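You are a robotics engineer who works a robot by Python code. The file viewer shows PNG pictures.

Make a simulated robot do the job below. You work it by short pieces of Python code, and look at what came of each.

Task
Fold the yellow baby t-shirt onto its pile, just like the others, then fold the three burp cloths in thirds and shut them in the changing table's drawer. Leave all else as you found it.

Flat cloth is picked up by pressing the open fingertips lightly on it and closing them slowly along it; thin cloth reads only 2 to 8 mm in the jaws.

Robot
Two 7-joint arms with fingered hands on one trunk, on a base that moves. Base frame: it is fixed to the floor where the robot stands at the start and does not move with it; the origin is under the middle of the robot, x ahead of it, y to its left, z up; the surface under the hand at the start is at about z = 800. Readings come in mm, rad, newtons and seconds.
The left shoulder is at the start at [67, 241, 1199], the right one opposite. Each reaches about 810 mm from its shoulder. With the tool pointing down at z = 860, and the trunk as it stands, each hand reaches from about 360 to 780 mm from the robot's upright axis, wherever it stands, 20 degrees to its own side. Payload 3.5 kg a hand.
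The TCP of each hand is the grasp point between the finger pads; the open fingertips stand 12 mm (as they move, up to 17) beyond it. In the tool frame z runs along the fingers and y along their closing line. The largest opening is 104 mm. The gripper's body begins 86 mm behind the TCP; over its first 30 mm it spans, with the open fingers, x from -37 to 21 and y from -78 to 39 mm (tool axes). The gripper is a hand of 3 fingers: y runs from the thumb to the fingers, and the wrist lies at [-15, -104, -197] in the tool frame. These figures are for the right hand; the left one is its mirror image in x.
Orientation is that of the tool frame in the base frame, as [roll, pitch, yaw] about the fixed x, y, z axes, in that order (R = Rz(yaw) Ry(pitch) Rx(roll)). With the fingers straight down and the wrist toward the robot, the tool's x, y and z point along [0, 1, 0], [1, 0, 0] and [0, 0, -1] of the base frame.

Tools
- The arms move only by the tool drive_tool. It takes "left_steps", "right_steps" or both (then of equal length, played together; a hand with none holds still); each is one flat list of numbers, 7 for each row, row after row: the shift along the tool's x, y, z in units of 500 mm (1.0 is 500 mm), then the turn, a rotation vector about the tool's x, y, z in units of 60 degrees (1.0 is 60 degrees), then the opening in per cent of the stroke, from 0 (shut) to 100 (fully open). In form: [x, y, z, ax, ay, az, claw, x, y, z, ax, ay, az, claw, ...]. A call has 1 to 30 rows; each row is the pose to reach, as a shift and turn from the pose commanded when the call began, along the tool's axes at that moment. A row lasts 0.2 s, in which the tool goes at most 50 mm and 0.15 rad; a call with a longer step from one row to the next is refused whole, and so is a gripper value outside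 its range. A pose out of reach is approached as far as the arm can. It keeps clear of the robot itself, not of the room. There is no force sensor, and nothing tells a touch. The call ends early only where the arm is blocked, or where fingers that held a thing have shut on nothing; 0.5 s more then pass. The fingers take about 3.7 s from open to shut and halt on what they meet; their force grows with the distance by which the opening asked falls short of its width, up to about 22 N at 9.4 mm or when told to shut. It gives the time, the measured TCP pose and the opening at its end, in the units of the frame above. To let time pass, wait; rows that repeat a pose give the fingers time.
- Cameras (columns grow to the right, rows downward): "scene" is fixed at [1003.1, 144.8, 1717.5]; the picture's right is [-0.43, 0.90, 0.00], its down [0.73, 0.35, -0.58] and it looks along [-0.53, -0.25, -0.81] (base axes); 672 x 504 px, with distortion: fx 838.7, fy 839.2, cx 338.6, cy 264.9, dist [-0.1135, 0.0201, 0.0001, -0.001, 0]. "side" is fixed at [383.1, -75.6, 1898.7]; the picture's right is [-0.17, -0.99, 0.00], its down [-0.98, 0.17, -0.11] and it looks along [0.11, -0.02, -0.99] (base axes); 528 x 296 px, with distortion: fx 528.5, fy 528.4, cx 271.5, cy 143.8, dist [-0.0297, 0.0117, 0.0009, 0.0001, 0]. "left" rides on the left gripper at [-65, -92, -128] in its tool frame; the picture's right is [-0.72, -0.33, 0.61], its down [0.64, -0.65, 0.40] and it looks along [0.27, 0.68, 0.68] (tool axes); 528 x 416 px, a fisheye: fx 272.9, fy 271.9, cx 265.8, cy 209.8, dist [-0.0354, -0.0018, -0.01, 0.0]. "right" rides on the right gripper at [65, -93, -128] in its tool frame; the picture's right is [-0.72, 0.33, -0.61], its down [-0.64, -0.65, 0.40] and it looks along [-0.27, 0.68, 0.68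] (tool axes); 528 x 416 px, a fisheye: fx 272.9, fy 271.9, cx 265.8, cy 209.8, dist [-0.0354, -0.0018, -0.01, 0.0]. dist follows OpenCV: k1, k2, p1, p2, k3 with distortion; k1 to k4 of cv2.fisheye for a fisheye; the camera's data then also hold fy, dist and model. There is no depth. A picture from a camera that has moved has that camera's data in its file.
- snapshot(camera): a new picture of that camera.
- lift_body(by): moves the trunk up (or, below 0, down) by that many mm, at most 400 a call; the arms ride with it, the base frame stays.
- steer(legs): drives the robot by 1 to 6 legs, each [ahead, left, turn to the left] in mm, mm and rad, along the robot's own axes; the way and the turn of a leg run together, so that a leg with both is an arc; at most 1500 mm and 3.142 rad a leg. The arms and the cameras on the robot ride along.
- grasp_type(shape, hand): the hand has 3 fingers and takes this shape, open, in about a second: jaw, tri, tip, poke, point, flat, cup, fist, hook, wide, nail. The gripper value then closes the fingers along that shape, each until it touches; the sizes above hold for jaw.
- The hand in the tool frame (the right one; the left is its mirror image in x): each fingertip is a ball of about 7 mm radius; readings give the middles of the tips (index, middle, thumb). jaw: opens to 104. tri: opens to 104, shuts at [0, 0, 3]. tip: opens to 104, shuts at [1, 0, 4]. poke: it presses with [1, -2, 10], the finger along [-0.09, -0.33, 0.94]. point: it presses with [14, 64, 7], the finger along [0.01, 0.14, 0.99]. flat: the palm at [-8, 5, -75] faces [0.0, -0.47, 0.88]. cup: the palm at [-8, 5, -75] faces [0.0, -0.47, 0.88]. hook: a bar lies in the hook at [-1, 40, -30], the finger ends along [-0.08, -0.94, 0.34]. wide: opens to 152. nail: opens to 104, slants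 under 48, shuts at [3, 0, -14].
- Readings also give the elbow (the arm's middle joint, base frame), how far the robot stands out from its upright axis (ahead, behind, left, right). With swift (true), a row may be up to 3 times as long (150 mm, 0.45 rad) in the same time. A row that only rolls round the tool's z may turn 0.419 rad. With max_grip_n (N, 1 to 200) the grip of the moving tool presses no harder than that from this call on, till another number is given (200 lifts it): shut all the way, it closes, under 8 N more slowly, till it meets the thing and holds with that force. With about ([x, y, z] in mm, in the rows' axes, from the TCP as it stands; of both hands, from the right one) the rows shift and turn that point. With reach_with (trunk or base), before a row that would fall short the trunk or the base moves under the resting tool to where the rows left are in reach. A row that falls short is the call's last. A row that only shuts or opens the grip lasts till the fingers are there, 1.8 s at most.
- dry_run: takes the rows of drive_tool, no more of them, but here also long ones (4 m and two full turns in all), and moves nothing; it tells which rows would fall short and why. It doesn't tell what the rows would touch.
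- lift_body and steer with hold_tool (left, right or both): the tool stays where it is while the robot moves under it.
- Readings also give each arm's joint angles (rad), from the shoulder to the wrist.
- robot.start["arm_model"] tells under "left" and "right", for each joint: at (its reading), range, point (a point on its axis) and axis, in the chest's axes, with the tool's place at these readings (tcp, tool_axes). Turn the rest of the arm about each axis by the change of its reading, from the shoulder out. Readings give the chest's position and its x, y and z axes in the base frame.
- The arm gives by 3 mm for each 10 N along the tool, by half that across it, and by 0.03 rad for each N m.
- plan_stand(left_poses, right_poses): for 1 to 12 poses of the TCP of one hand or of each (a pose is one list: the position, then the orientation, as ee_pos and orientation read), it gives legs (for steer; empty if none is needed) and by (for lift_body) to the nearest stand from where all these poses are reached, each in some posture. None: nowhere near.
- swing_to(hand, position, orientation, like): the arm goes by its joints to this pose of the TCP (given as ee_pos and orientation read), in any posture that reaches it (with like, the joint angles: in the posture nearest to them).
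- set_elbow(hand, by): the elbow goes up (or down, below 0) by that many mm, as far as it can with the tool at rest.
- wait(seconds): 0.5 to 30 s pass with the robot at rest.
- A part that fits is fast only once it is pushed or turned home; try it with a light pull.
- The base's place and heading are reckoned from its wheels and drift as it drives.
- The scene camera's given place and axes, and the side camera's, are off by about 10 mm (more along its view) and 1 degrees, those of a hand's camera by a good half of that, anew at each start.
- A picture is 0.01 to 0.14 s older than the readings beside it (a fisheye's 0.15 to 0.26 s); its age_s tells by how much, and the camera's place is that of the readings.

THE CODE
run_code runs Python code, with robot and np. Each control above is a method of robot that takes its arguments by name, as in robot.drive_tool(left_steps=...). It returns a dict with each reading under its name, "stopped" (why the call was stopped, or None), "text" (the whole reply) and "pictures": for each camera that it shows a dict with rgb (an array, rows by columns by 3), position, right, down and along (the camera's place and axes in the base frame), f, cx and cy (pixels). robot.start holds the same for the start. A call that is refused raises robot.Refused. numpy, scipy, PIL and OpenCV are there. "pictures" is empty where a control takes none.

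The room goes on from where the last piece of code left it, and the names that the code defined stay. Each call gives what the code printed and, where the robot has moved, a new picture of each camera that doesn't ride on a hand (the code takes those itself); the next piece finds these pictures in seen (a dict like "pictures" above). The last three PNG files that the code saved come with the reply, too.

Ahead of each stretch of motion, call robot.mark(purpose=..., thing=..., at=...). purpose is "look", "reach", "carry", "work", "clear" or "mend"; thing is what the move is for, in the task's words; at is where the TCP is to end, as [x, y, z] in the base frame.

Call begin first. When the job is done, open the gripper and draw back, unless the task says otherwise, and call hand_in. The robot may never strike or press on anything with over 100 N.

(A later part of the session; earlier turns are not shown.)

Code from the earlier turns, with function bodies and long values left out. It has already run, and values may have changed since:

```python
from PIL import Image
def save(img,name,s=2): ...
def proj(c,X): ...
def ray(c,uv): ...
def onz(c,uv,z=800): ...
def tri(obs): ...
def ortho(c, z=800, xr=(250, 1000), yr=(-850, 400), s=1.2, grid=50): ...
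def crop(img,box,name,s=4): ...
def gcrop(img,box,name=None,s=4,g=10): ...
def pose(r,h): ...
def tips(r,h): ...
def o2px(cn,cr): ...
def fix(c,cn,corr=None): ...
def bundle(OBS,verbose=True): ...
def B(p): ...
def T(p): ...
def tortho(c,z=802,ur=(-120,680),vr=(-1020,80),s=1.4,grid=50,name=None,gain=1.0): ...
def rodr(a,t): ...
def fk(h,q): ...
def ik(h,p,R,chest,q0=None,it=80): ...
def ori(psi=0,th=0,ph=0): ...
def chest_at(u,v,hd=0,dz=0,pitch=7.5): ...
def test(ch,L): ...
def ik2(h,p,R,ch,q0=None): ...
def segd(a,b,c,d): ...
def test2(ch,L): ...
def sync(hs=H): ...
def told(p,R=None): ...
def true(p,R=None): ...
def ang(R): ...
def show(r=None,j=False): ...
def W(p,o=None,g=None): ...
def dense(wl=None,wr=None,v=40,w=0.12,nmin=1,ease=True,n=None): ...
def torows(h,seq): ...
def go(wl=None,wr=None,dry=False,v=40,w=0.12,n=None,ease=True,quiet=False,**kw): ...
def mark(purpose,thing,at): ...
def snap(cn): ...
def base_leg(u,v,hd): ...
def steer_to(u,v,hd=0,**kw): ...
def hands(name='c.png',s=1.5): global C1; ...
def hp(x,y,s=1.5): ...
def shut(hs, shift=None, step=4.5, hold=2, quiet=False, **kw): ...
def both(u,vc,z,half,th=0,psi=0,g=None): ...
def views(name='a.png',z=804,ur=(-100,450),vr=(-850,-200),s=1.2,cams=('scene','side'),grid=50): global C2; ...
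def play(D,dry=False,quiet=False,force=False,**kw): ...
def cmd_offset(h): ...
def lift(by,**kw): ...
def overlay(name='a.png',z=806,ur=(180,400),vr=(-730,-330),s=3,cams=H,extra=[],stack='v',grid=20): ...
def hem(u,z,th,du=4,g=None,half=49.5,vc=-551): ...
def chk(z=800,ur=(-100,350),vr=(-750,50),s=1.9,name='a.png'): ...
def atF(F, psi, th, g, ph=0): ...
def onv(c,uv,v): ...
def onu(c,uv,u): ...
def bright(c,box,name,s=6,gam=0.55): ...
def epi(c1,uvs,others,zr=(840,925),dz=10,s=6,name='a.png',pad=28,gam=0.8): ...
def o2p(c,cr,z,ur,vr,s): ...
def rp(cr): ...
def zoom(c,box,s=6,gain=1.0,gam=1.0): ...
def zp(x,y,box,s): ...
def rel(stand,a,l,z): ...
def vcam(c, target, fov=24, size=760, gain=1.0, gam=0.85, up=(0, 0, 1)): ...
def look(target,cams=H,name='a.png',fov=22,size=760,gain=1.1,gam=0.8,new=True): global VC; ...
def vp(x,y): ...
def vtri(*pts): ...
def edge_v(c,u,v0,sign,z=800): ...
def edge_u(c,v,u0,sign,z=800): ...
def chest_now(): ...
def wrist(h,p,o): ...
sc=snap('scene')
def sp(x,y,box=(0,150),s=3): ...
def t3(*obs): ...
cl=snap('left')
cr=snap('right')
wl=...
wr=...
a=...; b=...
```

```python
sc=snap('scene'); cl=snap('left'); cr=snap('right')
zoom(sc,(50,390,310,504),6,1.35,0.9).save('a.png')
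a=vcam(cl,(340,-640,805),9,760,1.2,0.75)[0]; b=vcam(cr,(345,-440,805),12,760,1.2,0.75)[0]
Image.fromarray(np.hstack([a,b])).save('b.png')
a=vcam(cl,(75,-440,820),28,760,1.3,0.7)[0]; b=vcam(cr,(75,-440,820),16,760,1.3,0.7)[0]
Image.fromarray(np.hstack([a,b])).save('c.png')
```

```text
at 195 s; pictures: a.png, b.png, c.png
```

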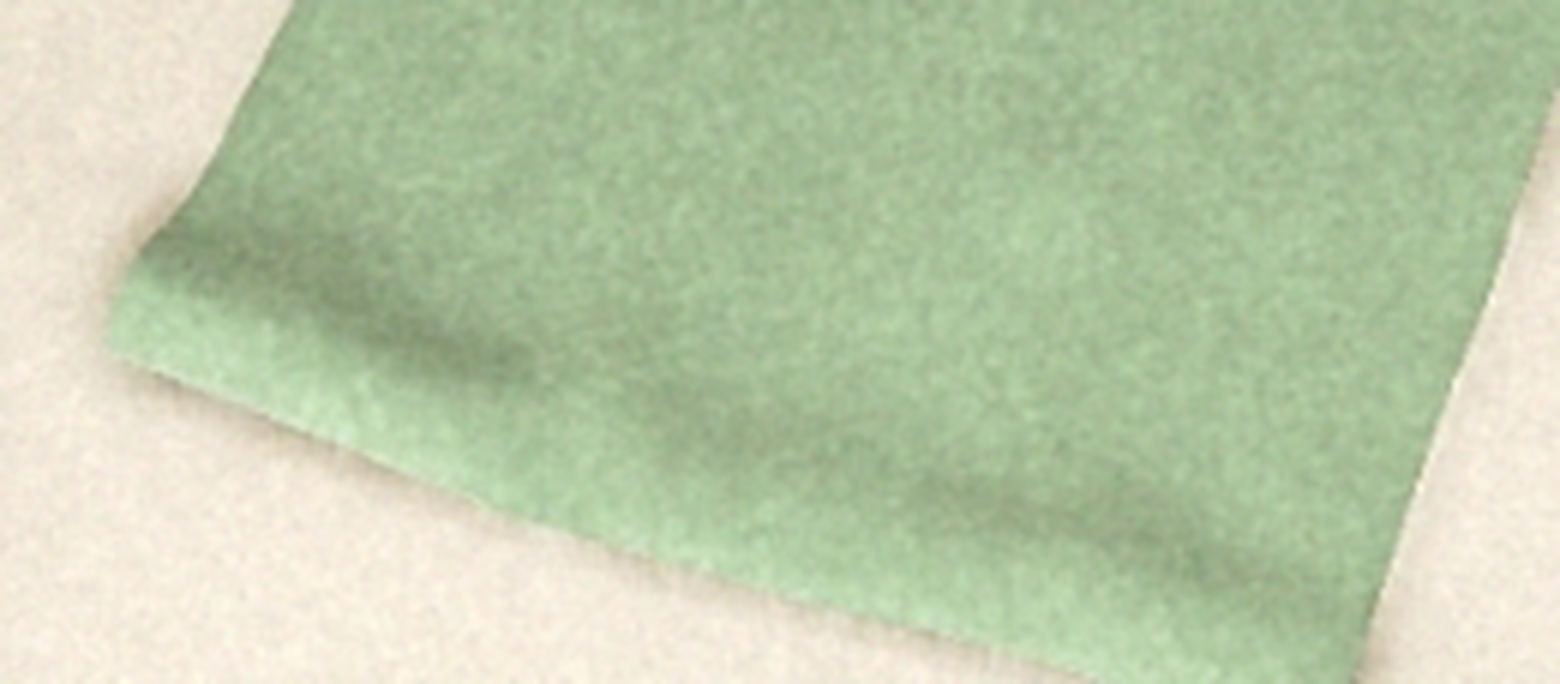

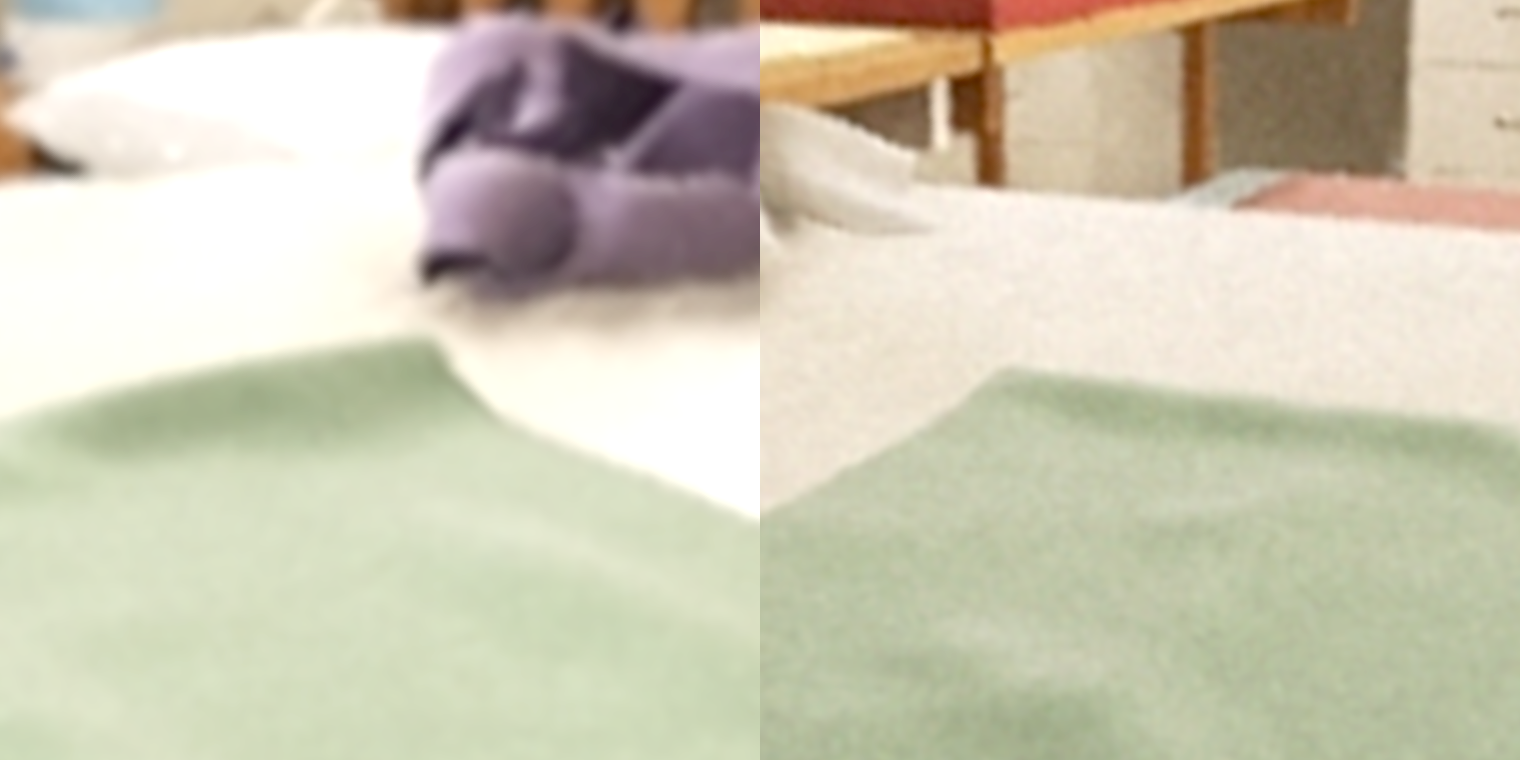

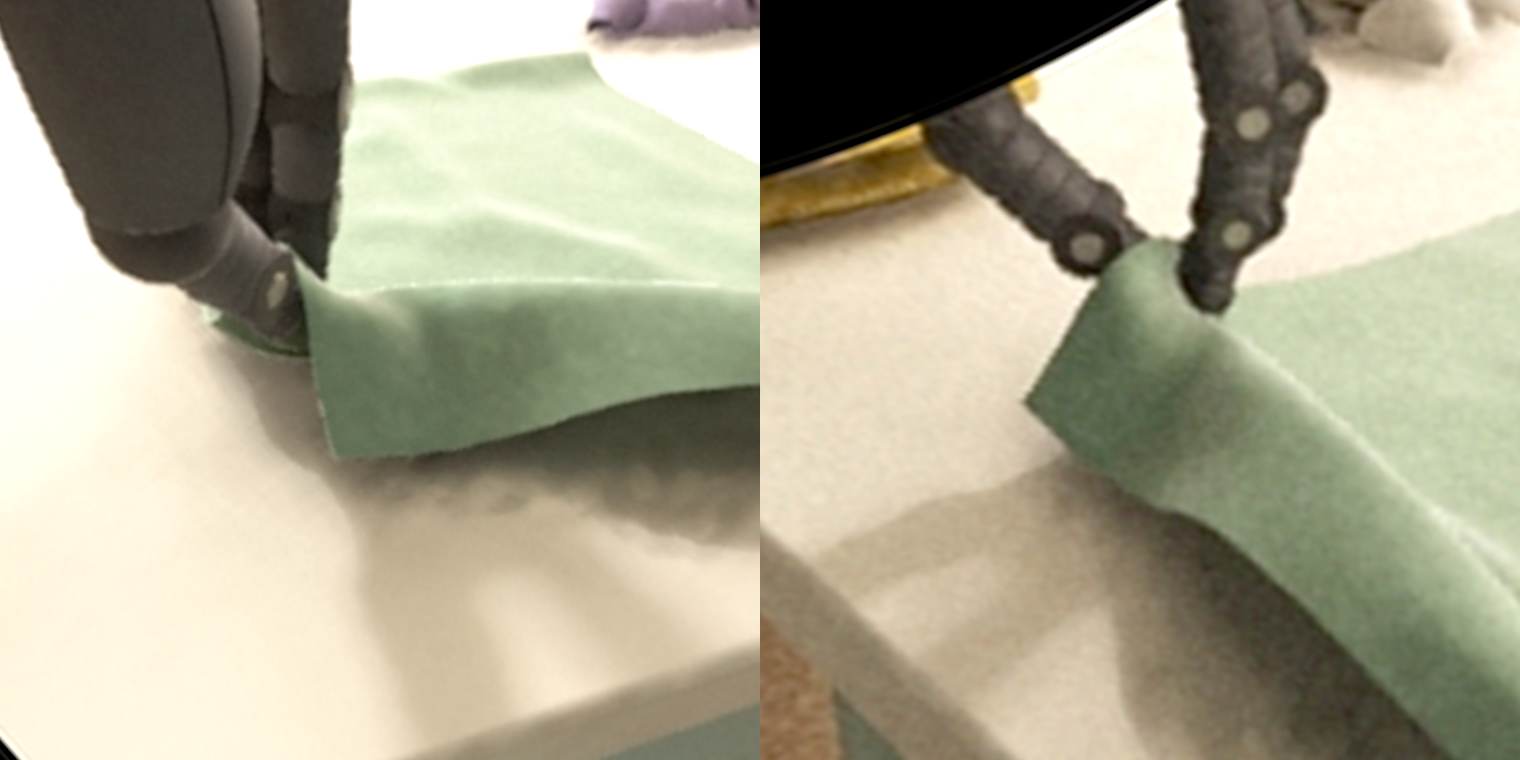

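```python
mark('reach','near left corner of the green burp cloth',(40,-412,865))
go([W((98,-418,832),(-35,18),22),W((90,-398,850),(-33,15),30),W((62,-400,872),(-28,8),30),W((42,-412,866),(-25,3),30)],None,v=[10,18,25,20])
overlay('a.png',z=804,ur=(-20,160),vr=(-520,-360),s=4,cams=('left','scene'),stack='h')
cl=snap('left'); cr=snap('right')
a=vcam(cl,(55,-440,810),28,760,1.3,0.7)[0]; b=vcam(cr,(55,-440,815),18,760,1.3,0.7)[0]
Image.fromarray(np.hstack([a,b])).save('c.png')
```

```text
t 198.2 stopped None base [98.6, -270.1, 0.129] chest [154.1, -261.6, 1190.3]
  left [  43.1 -412.1  865.7] [-24.9   2.9  -0.1] open 28.5 err [ 1.1 -0.1 -0.3] tipz [863.9 863.2 861.2] elb [-108.  -80. 1006.]
  right [  35.5 -654.7  830.3] [21.9  7.8 -0.1] open 2.3 err [-0.5  0.3  0.3] tipz [827.6 827.8 828.8] elb [-139. -991. 1012.]
at 198 s; pictures: scene, side, a.png, c.png
```

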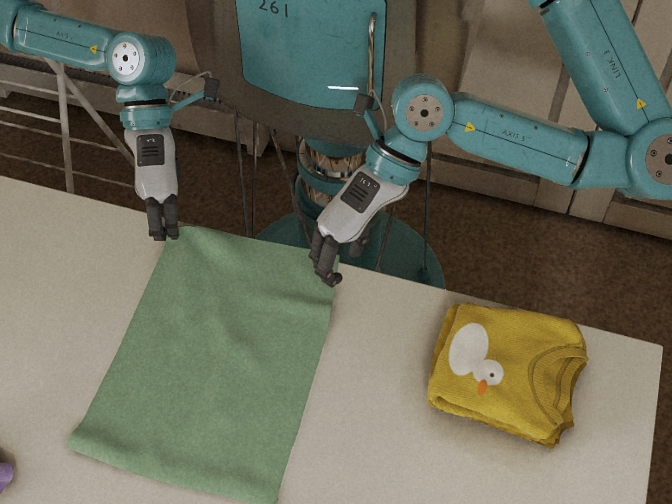

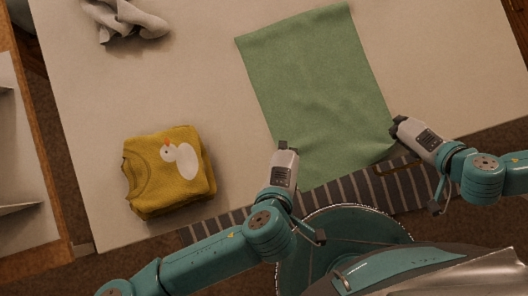

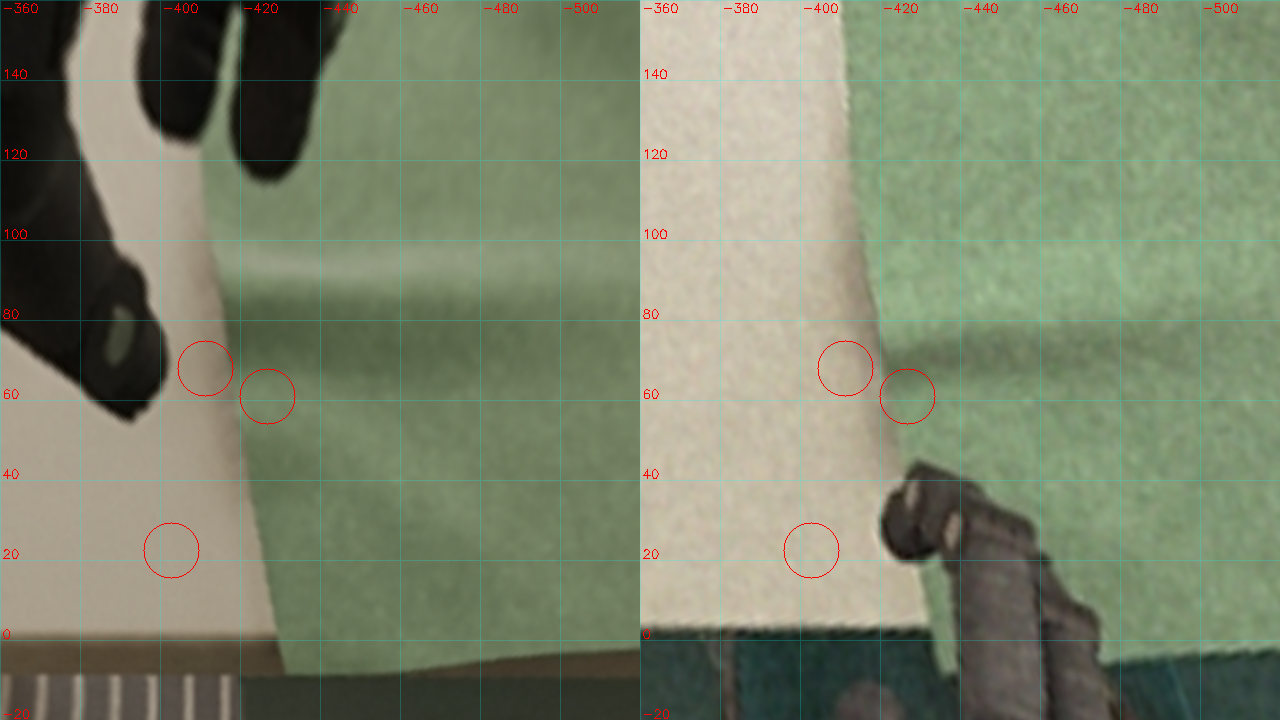

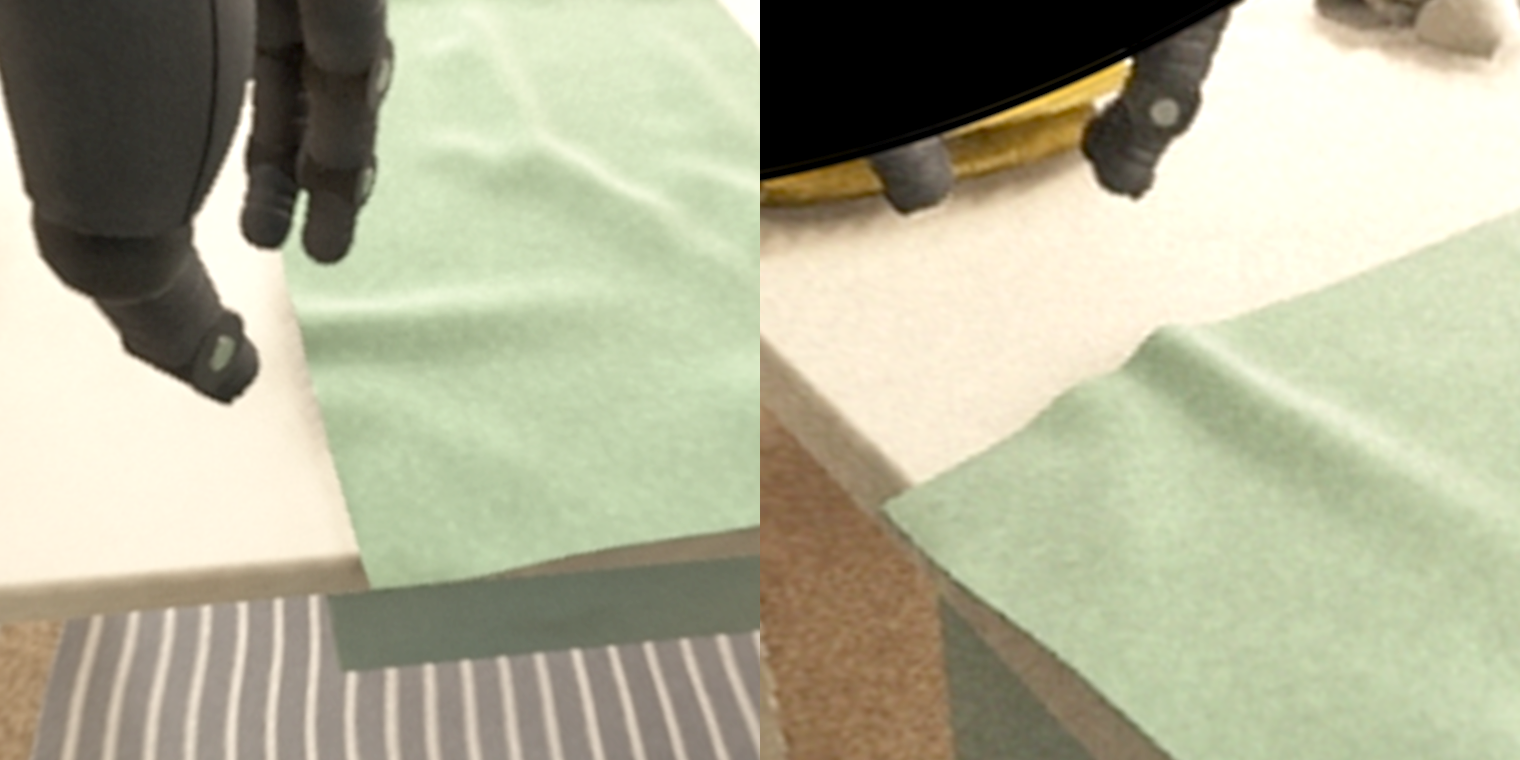

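```python
o=(-30,0,0)
wl=[W((27,-440,835),o,29),W((25,-444,811.5),o,29)]
if go(wl,None,dry=True,v=[22,10]):
    mark('reach','near left corner of the green burp cloth',(25,-444,811.5))
    go(wl,None,v=[22,10])
    shut(['left'],shift={'left':(3,-1,0)},step=3.5)
    views('a.png',z=803,ur=(-40,460),vr=(-740,-340),s=1.9,cams=('scene','side'))
    cl=snap('left'); cr=snap('right')
    a=vcam(cl,(25,-444,810),26,760,1.3,0.7)[0]; b=vcam(cr,(25,-444,815),16,760,1.3,0.7)[0]
    Image.fromarray(np.hstack([a,b])).save('b.png')
    a=vcam(cl,(36,-655,825),14,760,1.3,0.7)[0]; b=vcam(cr,(36,-655,825),26,760,1.3,0.7)[0]
    Image.fromarray(np.hstack([a,b])).save('c.png')
```

```text
6 rows: every row is in reach
t 199.7 stopped None base [98.6, -270.1, 0.129] chest [153.9, -261.6, 1190.9]
  left [  25.3 -443.6  813. ] [-30.   -0.1   0. ] open 28.8 err [0.3 0.4 1.5] tipz [810.1 809.4 809.6] elb [-109. -105.  981.]
  right [  35.5 -654.7  830.3] [21.9  7.8 -0.1] open 2.3 err [-0.5  0.3  0.3] tipz [827.6 827.8 828.8] elb [-140. -990. 1013.]
t 202.0 stopped None base [98.6, -270.1, 0.129] chest [153.9, -261.6, 1190.9]
  left [  28.4 -444.2  812.4] [-29.9  -0.2   0. ] open 8.7 err [0.4 0.8 0.9] tipz [809.4 810.8 812.3] elb [-108. -107.  981.]
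  right [  35.5 -654.7  830.2] [21.9  7.8 -0.1] open 2.3 err [-0.5  0.3  0.2] tipz [827.5 827.7 828.7] elb [-140. -990. 1013.]
at 202 s; pictures: scene, side, a.png, b.png, c.png
```

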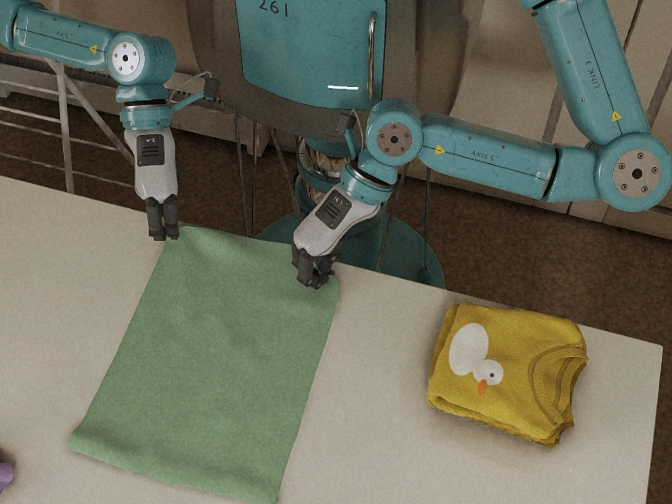

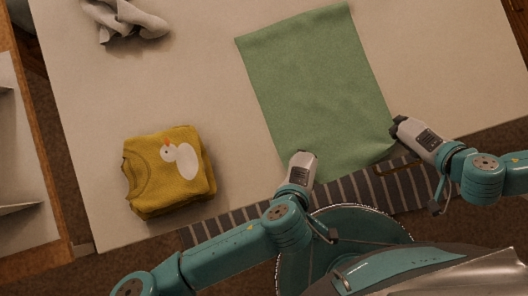

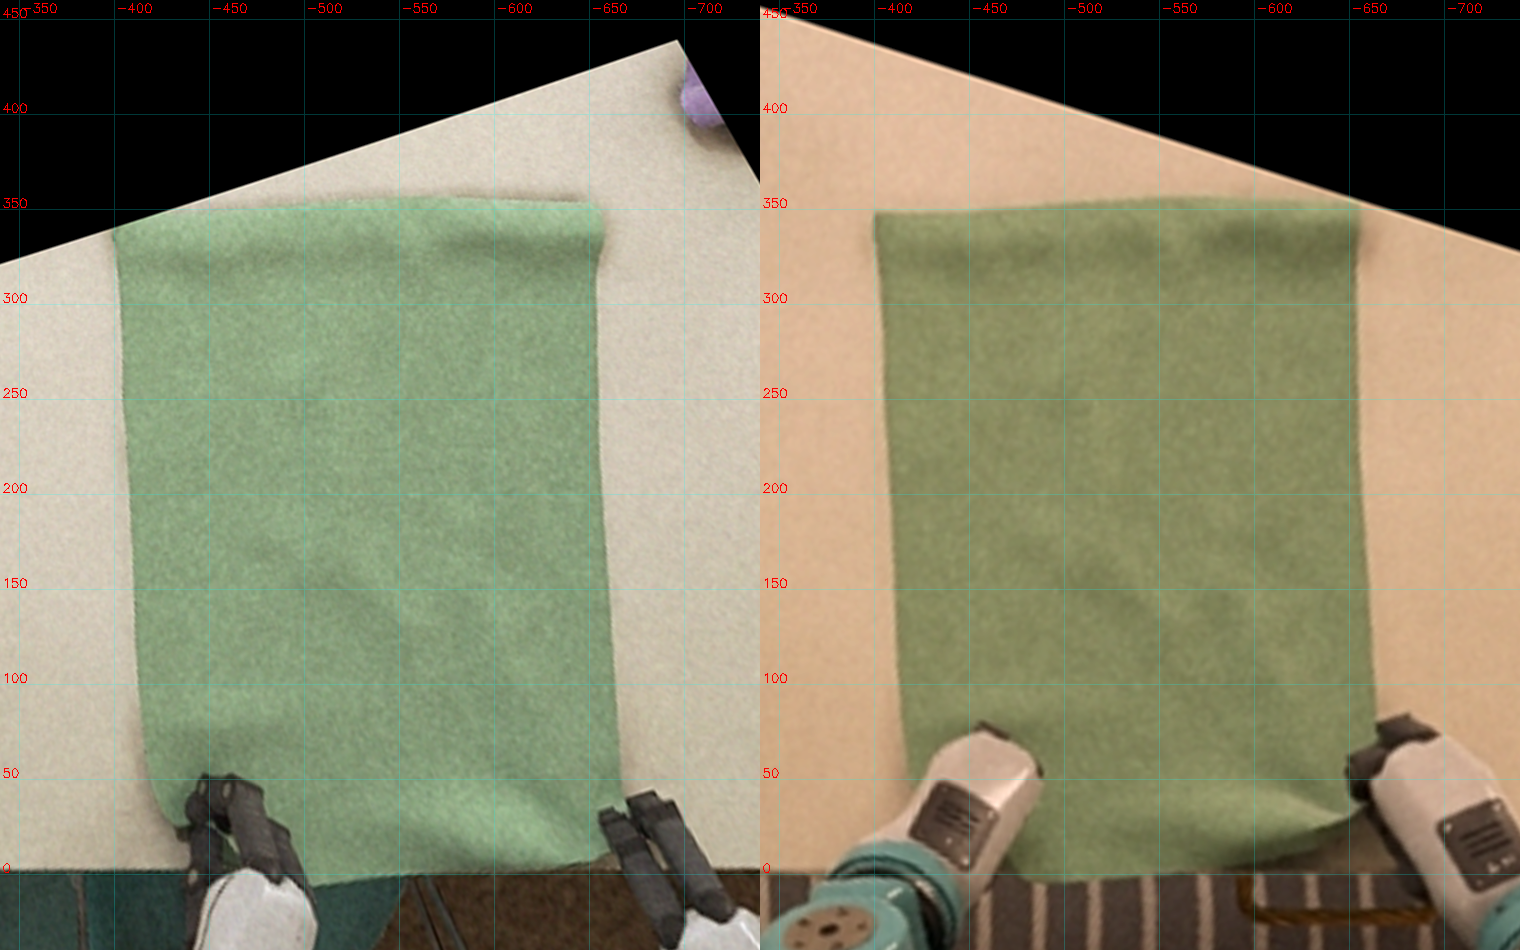

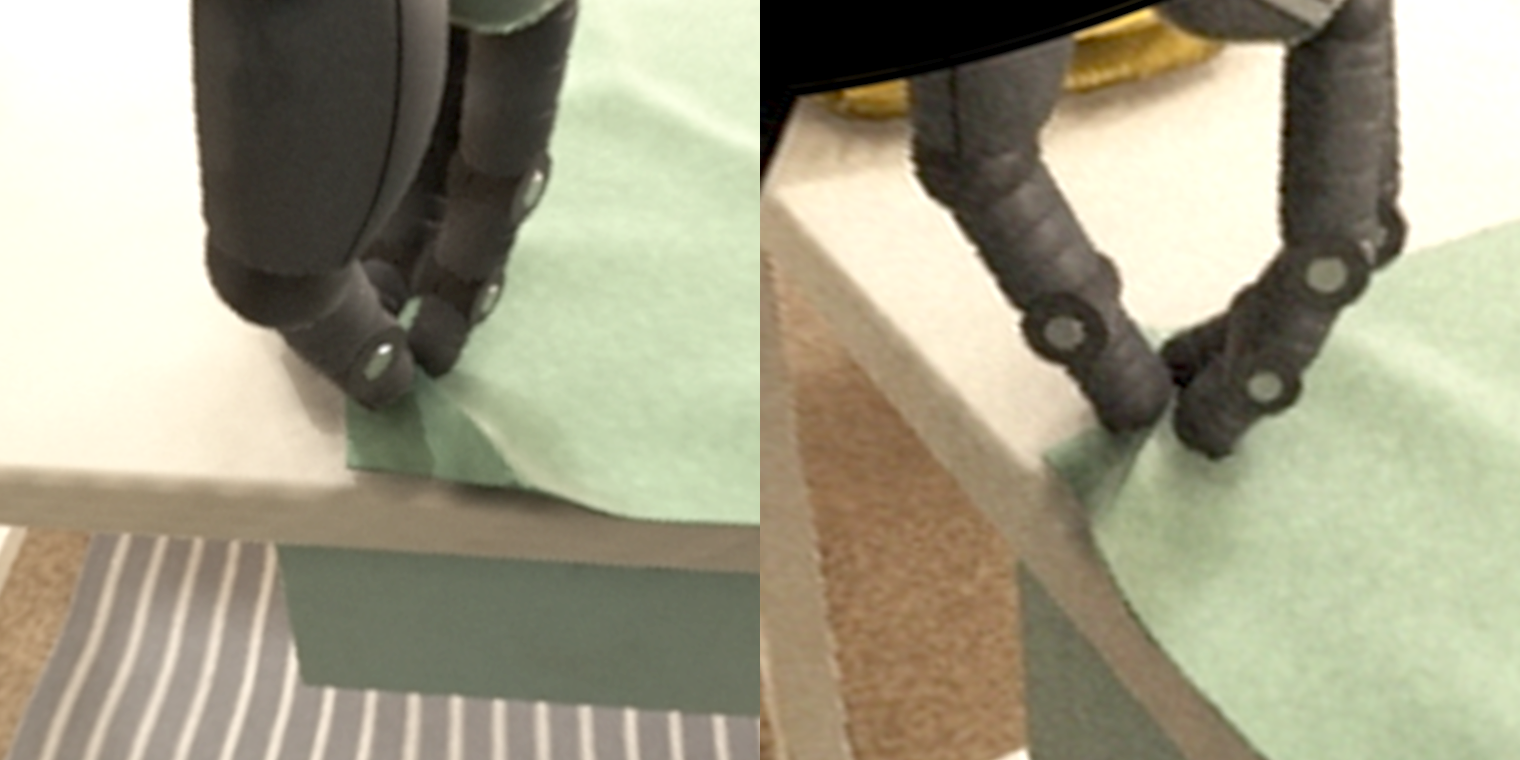

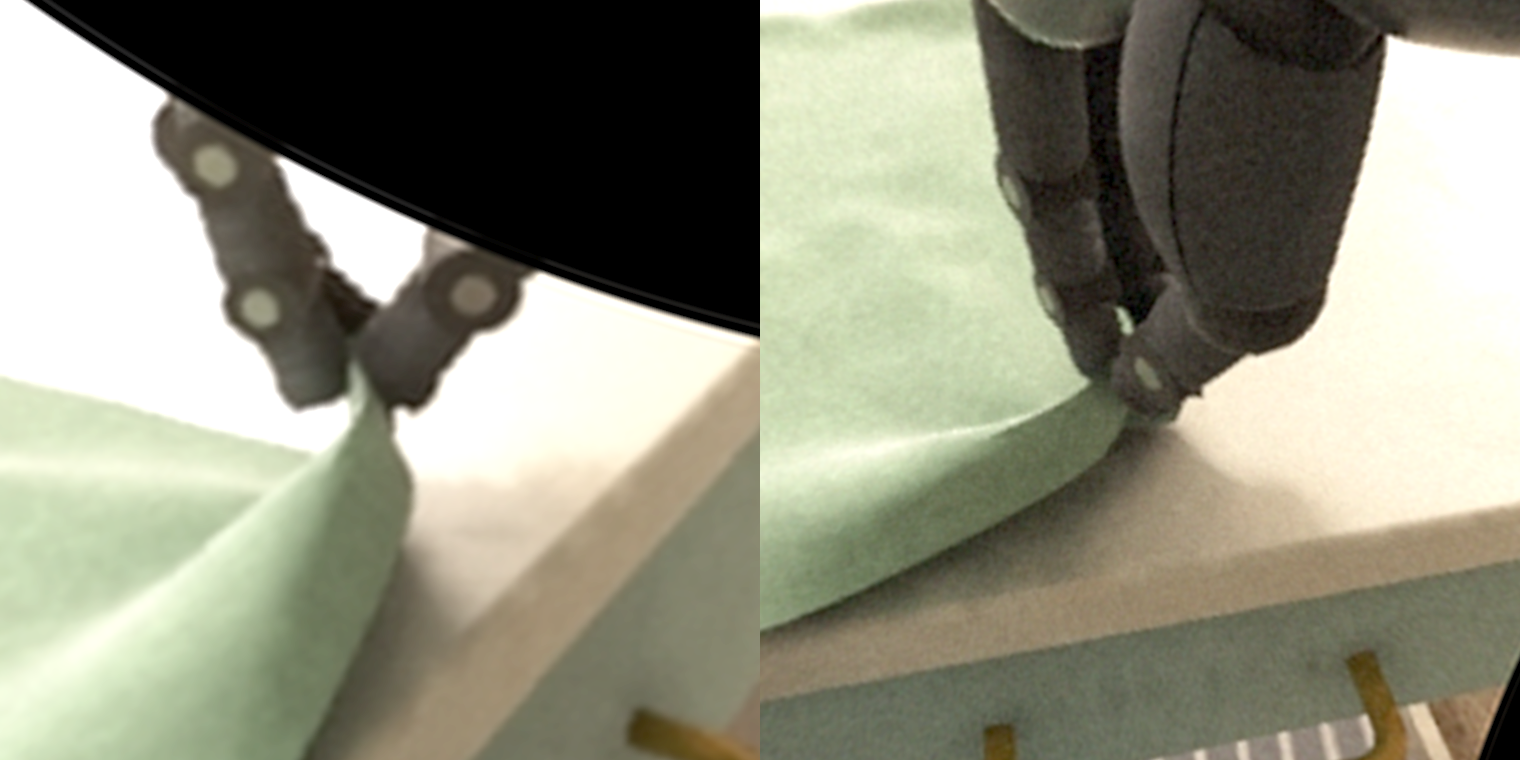

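```python
mark('work','near third of the green burp cloth',(196,-643,826))
wl=[W((38,-444,845),(-26,0),0),W((70,-442,872),(-20,-4),0),W((120,-440,882),(-15,-10),0),W((168,-438,862),(-12,-15),0),W((192,-437,826),(-12,-18),0)]
wr=[W((43,-653,848),(20,5),0),W((75,-650,873),(17,-2),0),W((125,-647,882),(14,-10),0),W((174,-644,862),(12,-15),0),W((200,-643,826),(12,-18),0)]
go(wl,wr,v=24)
views('a.png',z=805,ur=(20,420),vr=(-720,-350),s=2.1,cams=('scene','side'))
hands()
```

```text
t 204.7 stopped None base [98.6, -270.1, 0.129] chest [153.9, -261.6, 1190.6]
  left [ 192.  -436.9  826.8] [-12.  -17.8   0. ] open 0.9 err [-0.   0.1  0.8] tipz [822.1 822.9 827.5] elb [ -13. -195. 1008.]
  right [ 200.  -643.6  826. ] [ 12.  -17.9  -0. ] open 2.3 err [ 0.  -0.6  0. ] tipz [819.6 821.4 826.1] elb [ -11. -883. 1030.]
at 205 s; pictures: scene, side, a.png, c.png
```

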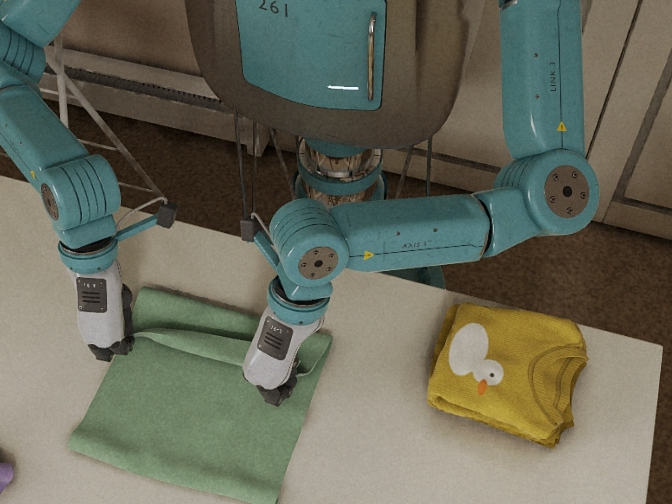

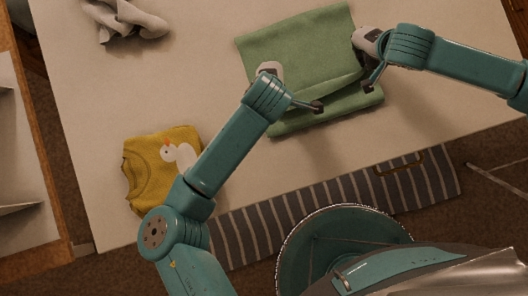

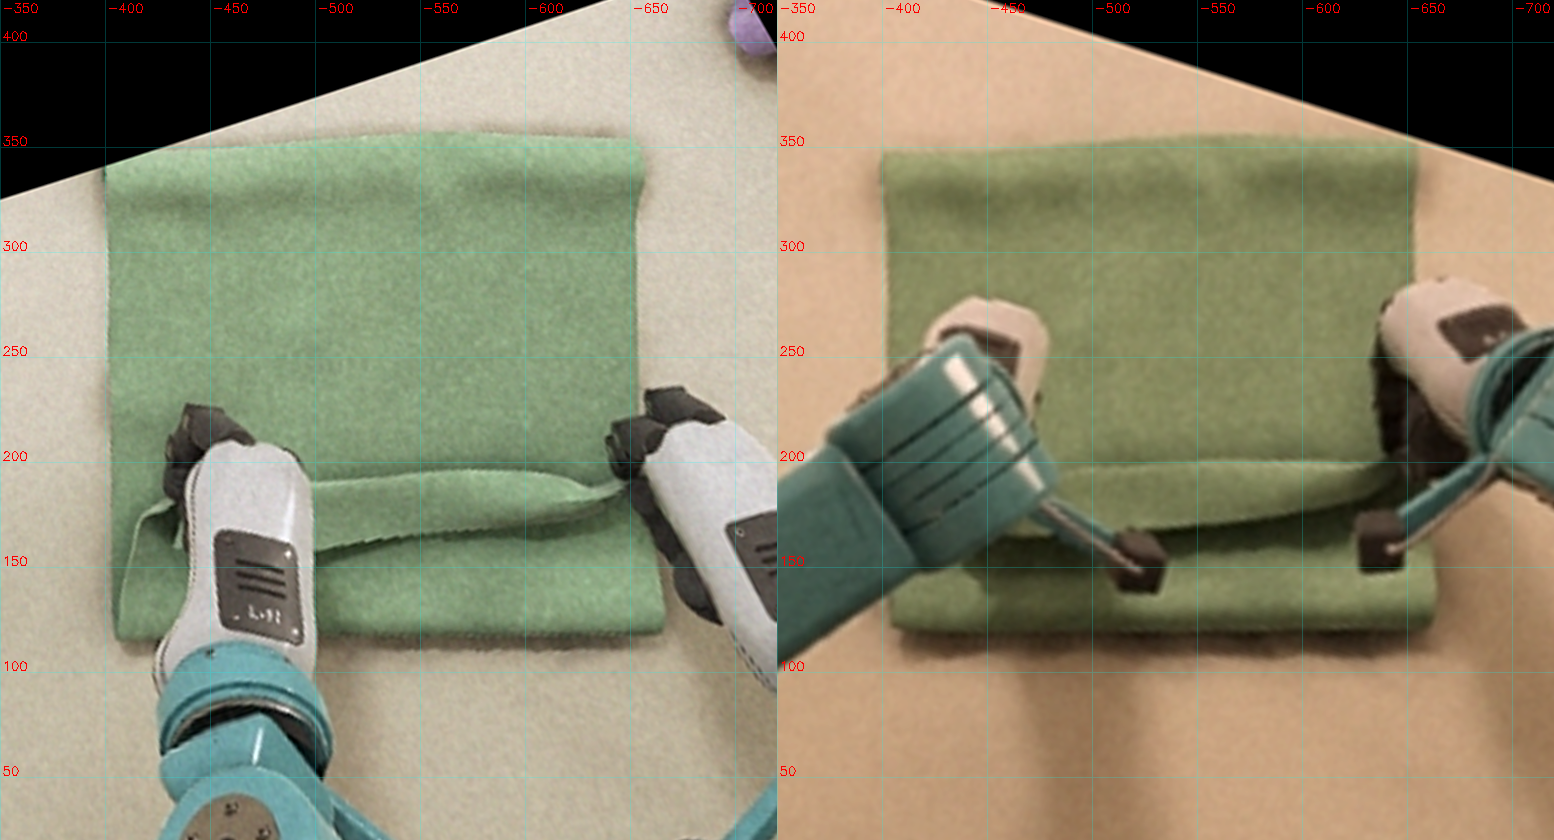

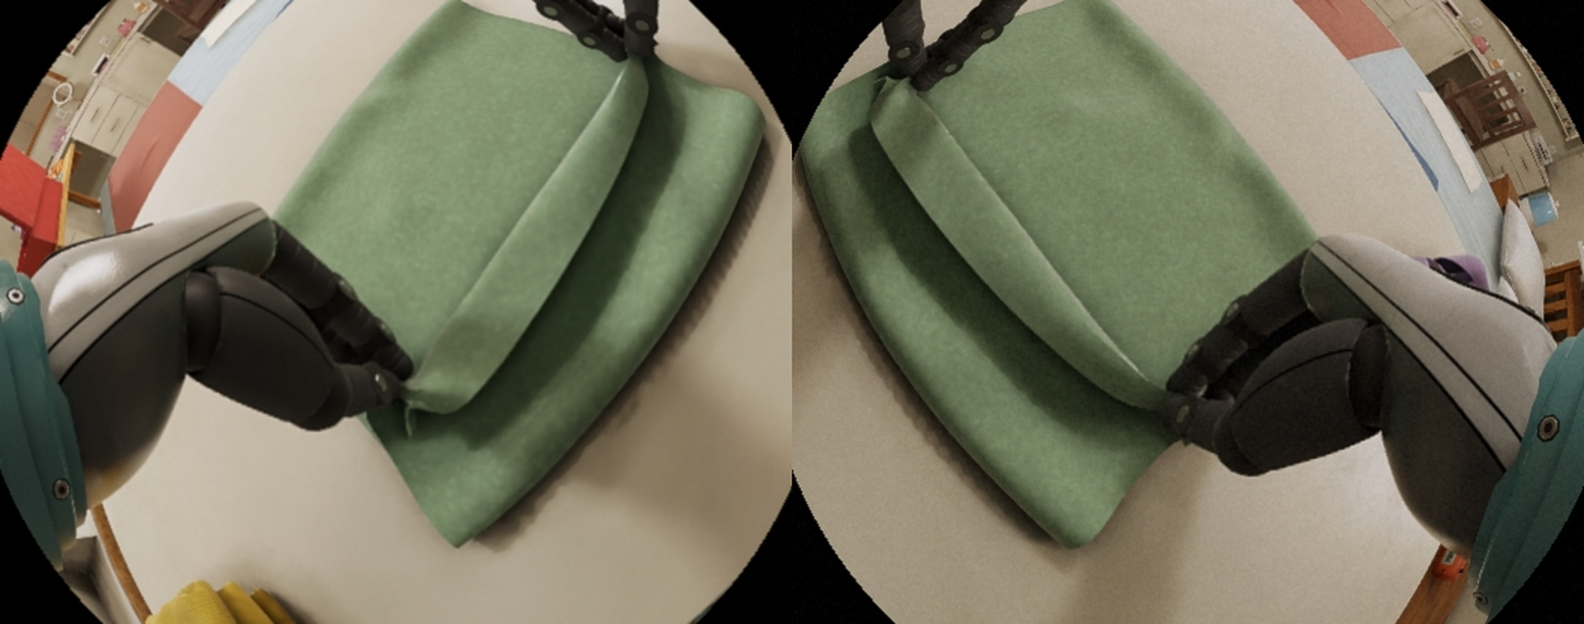

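```python
mark('clear','near third of the green burp cloth',(205,-643,830))
go([W((200,-437,828),(-10,-10),20),W((200,-437,832),(-8,5),42)],[W((207,-641,828),(10,-10),20),W((206,-639,832),(8,5),42)],v=10)
views('a.png',z=805,ur=(20,420),vr=(-720,-350),s=2.1,cams=('scene','side'))
hands()
```

```text
t 207.5 stopped None base [98.6, -270.1, 0.129] chest [154.2, -261.5, 1189.9]
  left [ 199.6 -437.2  833. ] [-8.1  5.  -0.1] open 40.0 err [-0.4 -0.2  1. ] tipz [832.1 831.6 827.6] elb [ -50. -161.  985.]
  right [ 206.  -639.3  832.3] [7.7 5.  0. ] open 40.0 err [-0.  -0.3  0.3] tipz [829.4 830.3 826.8] elb [ -50. -914. 1005.]
at 208 s; pictures: scene, side, a.png, c.png
```

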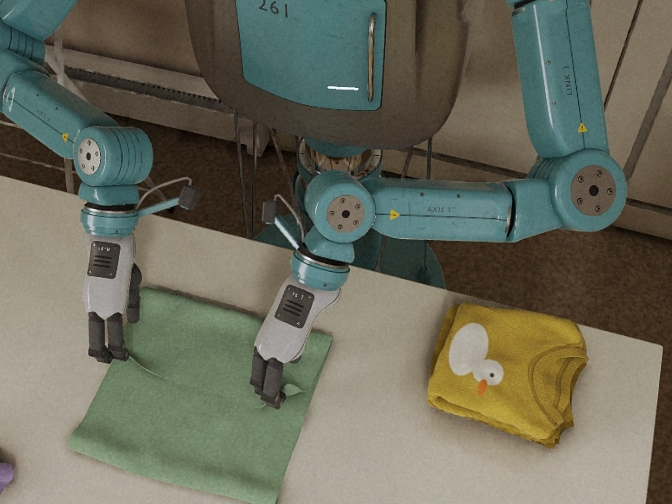

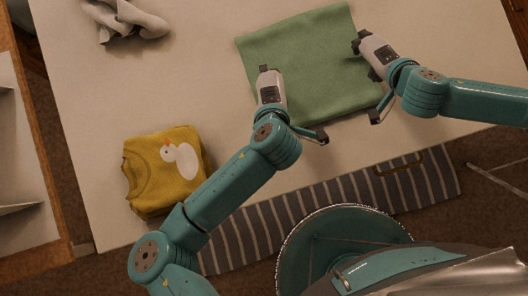

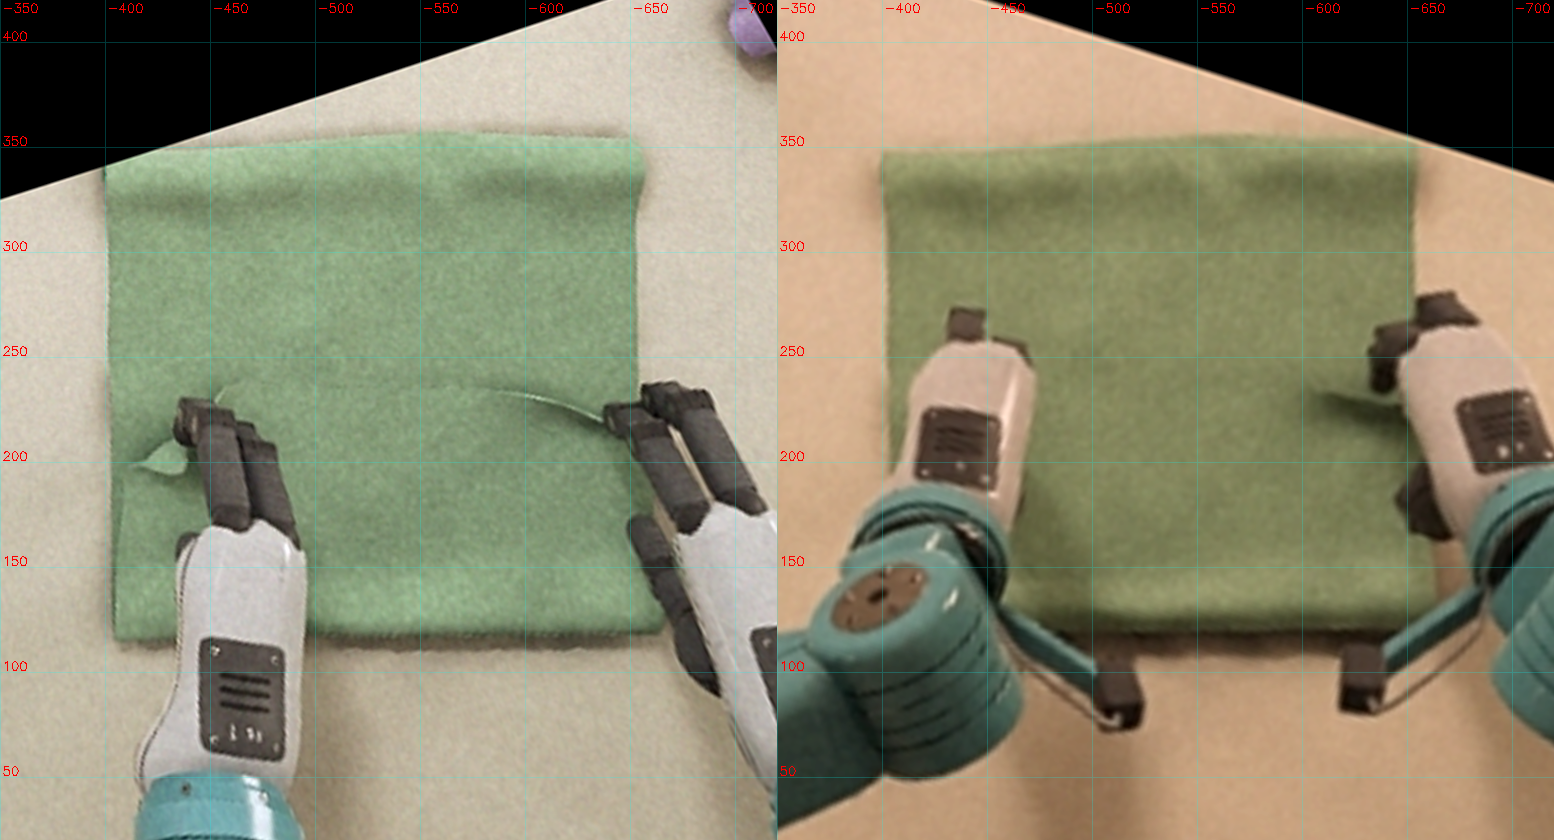

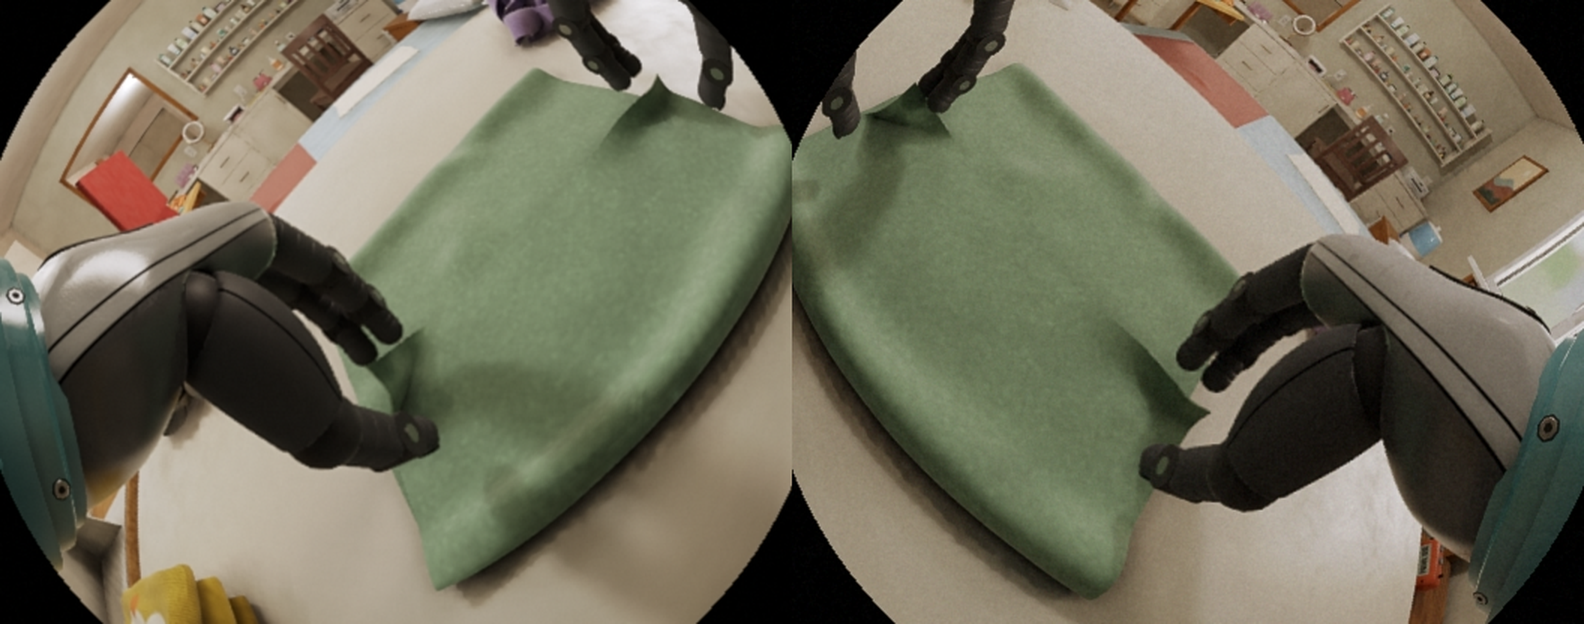

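```python
mark('work','corners of the green burp cloth (stroke flat)',(285,-643,820))
wl=[W((208,-434,821),(-6,8),42),W((245,-428,820.5),(-4,8),40),W((280,-424,820.5),(-2,8),36),W((315,-421,846),(0,4),28),W((342,-420,840),(0,0),24)]
wr=[W((214,-638,821),(6,8),42),W((250,-638,820.5),(4,8),40),W((283,-638,820.5),(2,8),36),W((320,-637,846),(0,4),28),W((347,-636,840),(0,0),24)]
go(wl,wr,v=[14,18,18,24,20])
views('a.png',z=805,ur=(20,420),vr=(-720,-350),s=2.1,cams=('scene','side'))
hands()
overlay('b.png',z=806,ur=(220,400),vr=(-700,-360),s=2.6)
```

```text
t 210.0 stopped None base [98.6, -270.1, 0.129] chest [154.1, -261.6, 1190.1]
  left [ 342.1 -419.8  841.3] [-0.2  0.1 -0.1] open 23.5 err [0.1 0.2 1.3] tipz [836.8 836.8 839. ] elb [  16. -234. 1032.]
  right [ 347.1 -636.3  840.2] [ 0.2  0.  -0.2] open 25.1 err [ 0.1 -0.3  0.2] tipz [835.9 836.4 837.1] elb [  19. -819. 1043.]
at 210 s; pictures: scene, side, a.png, c.png, b.png
```

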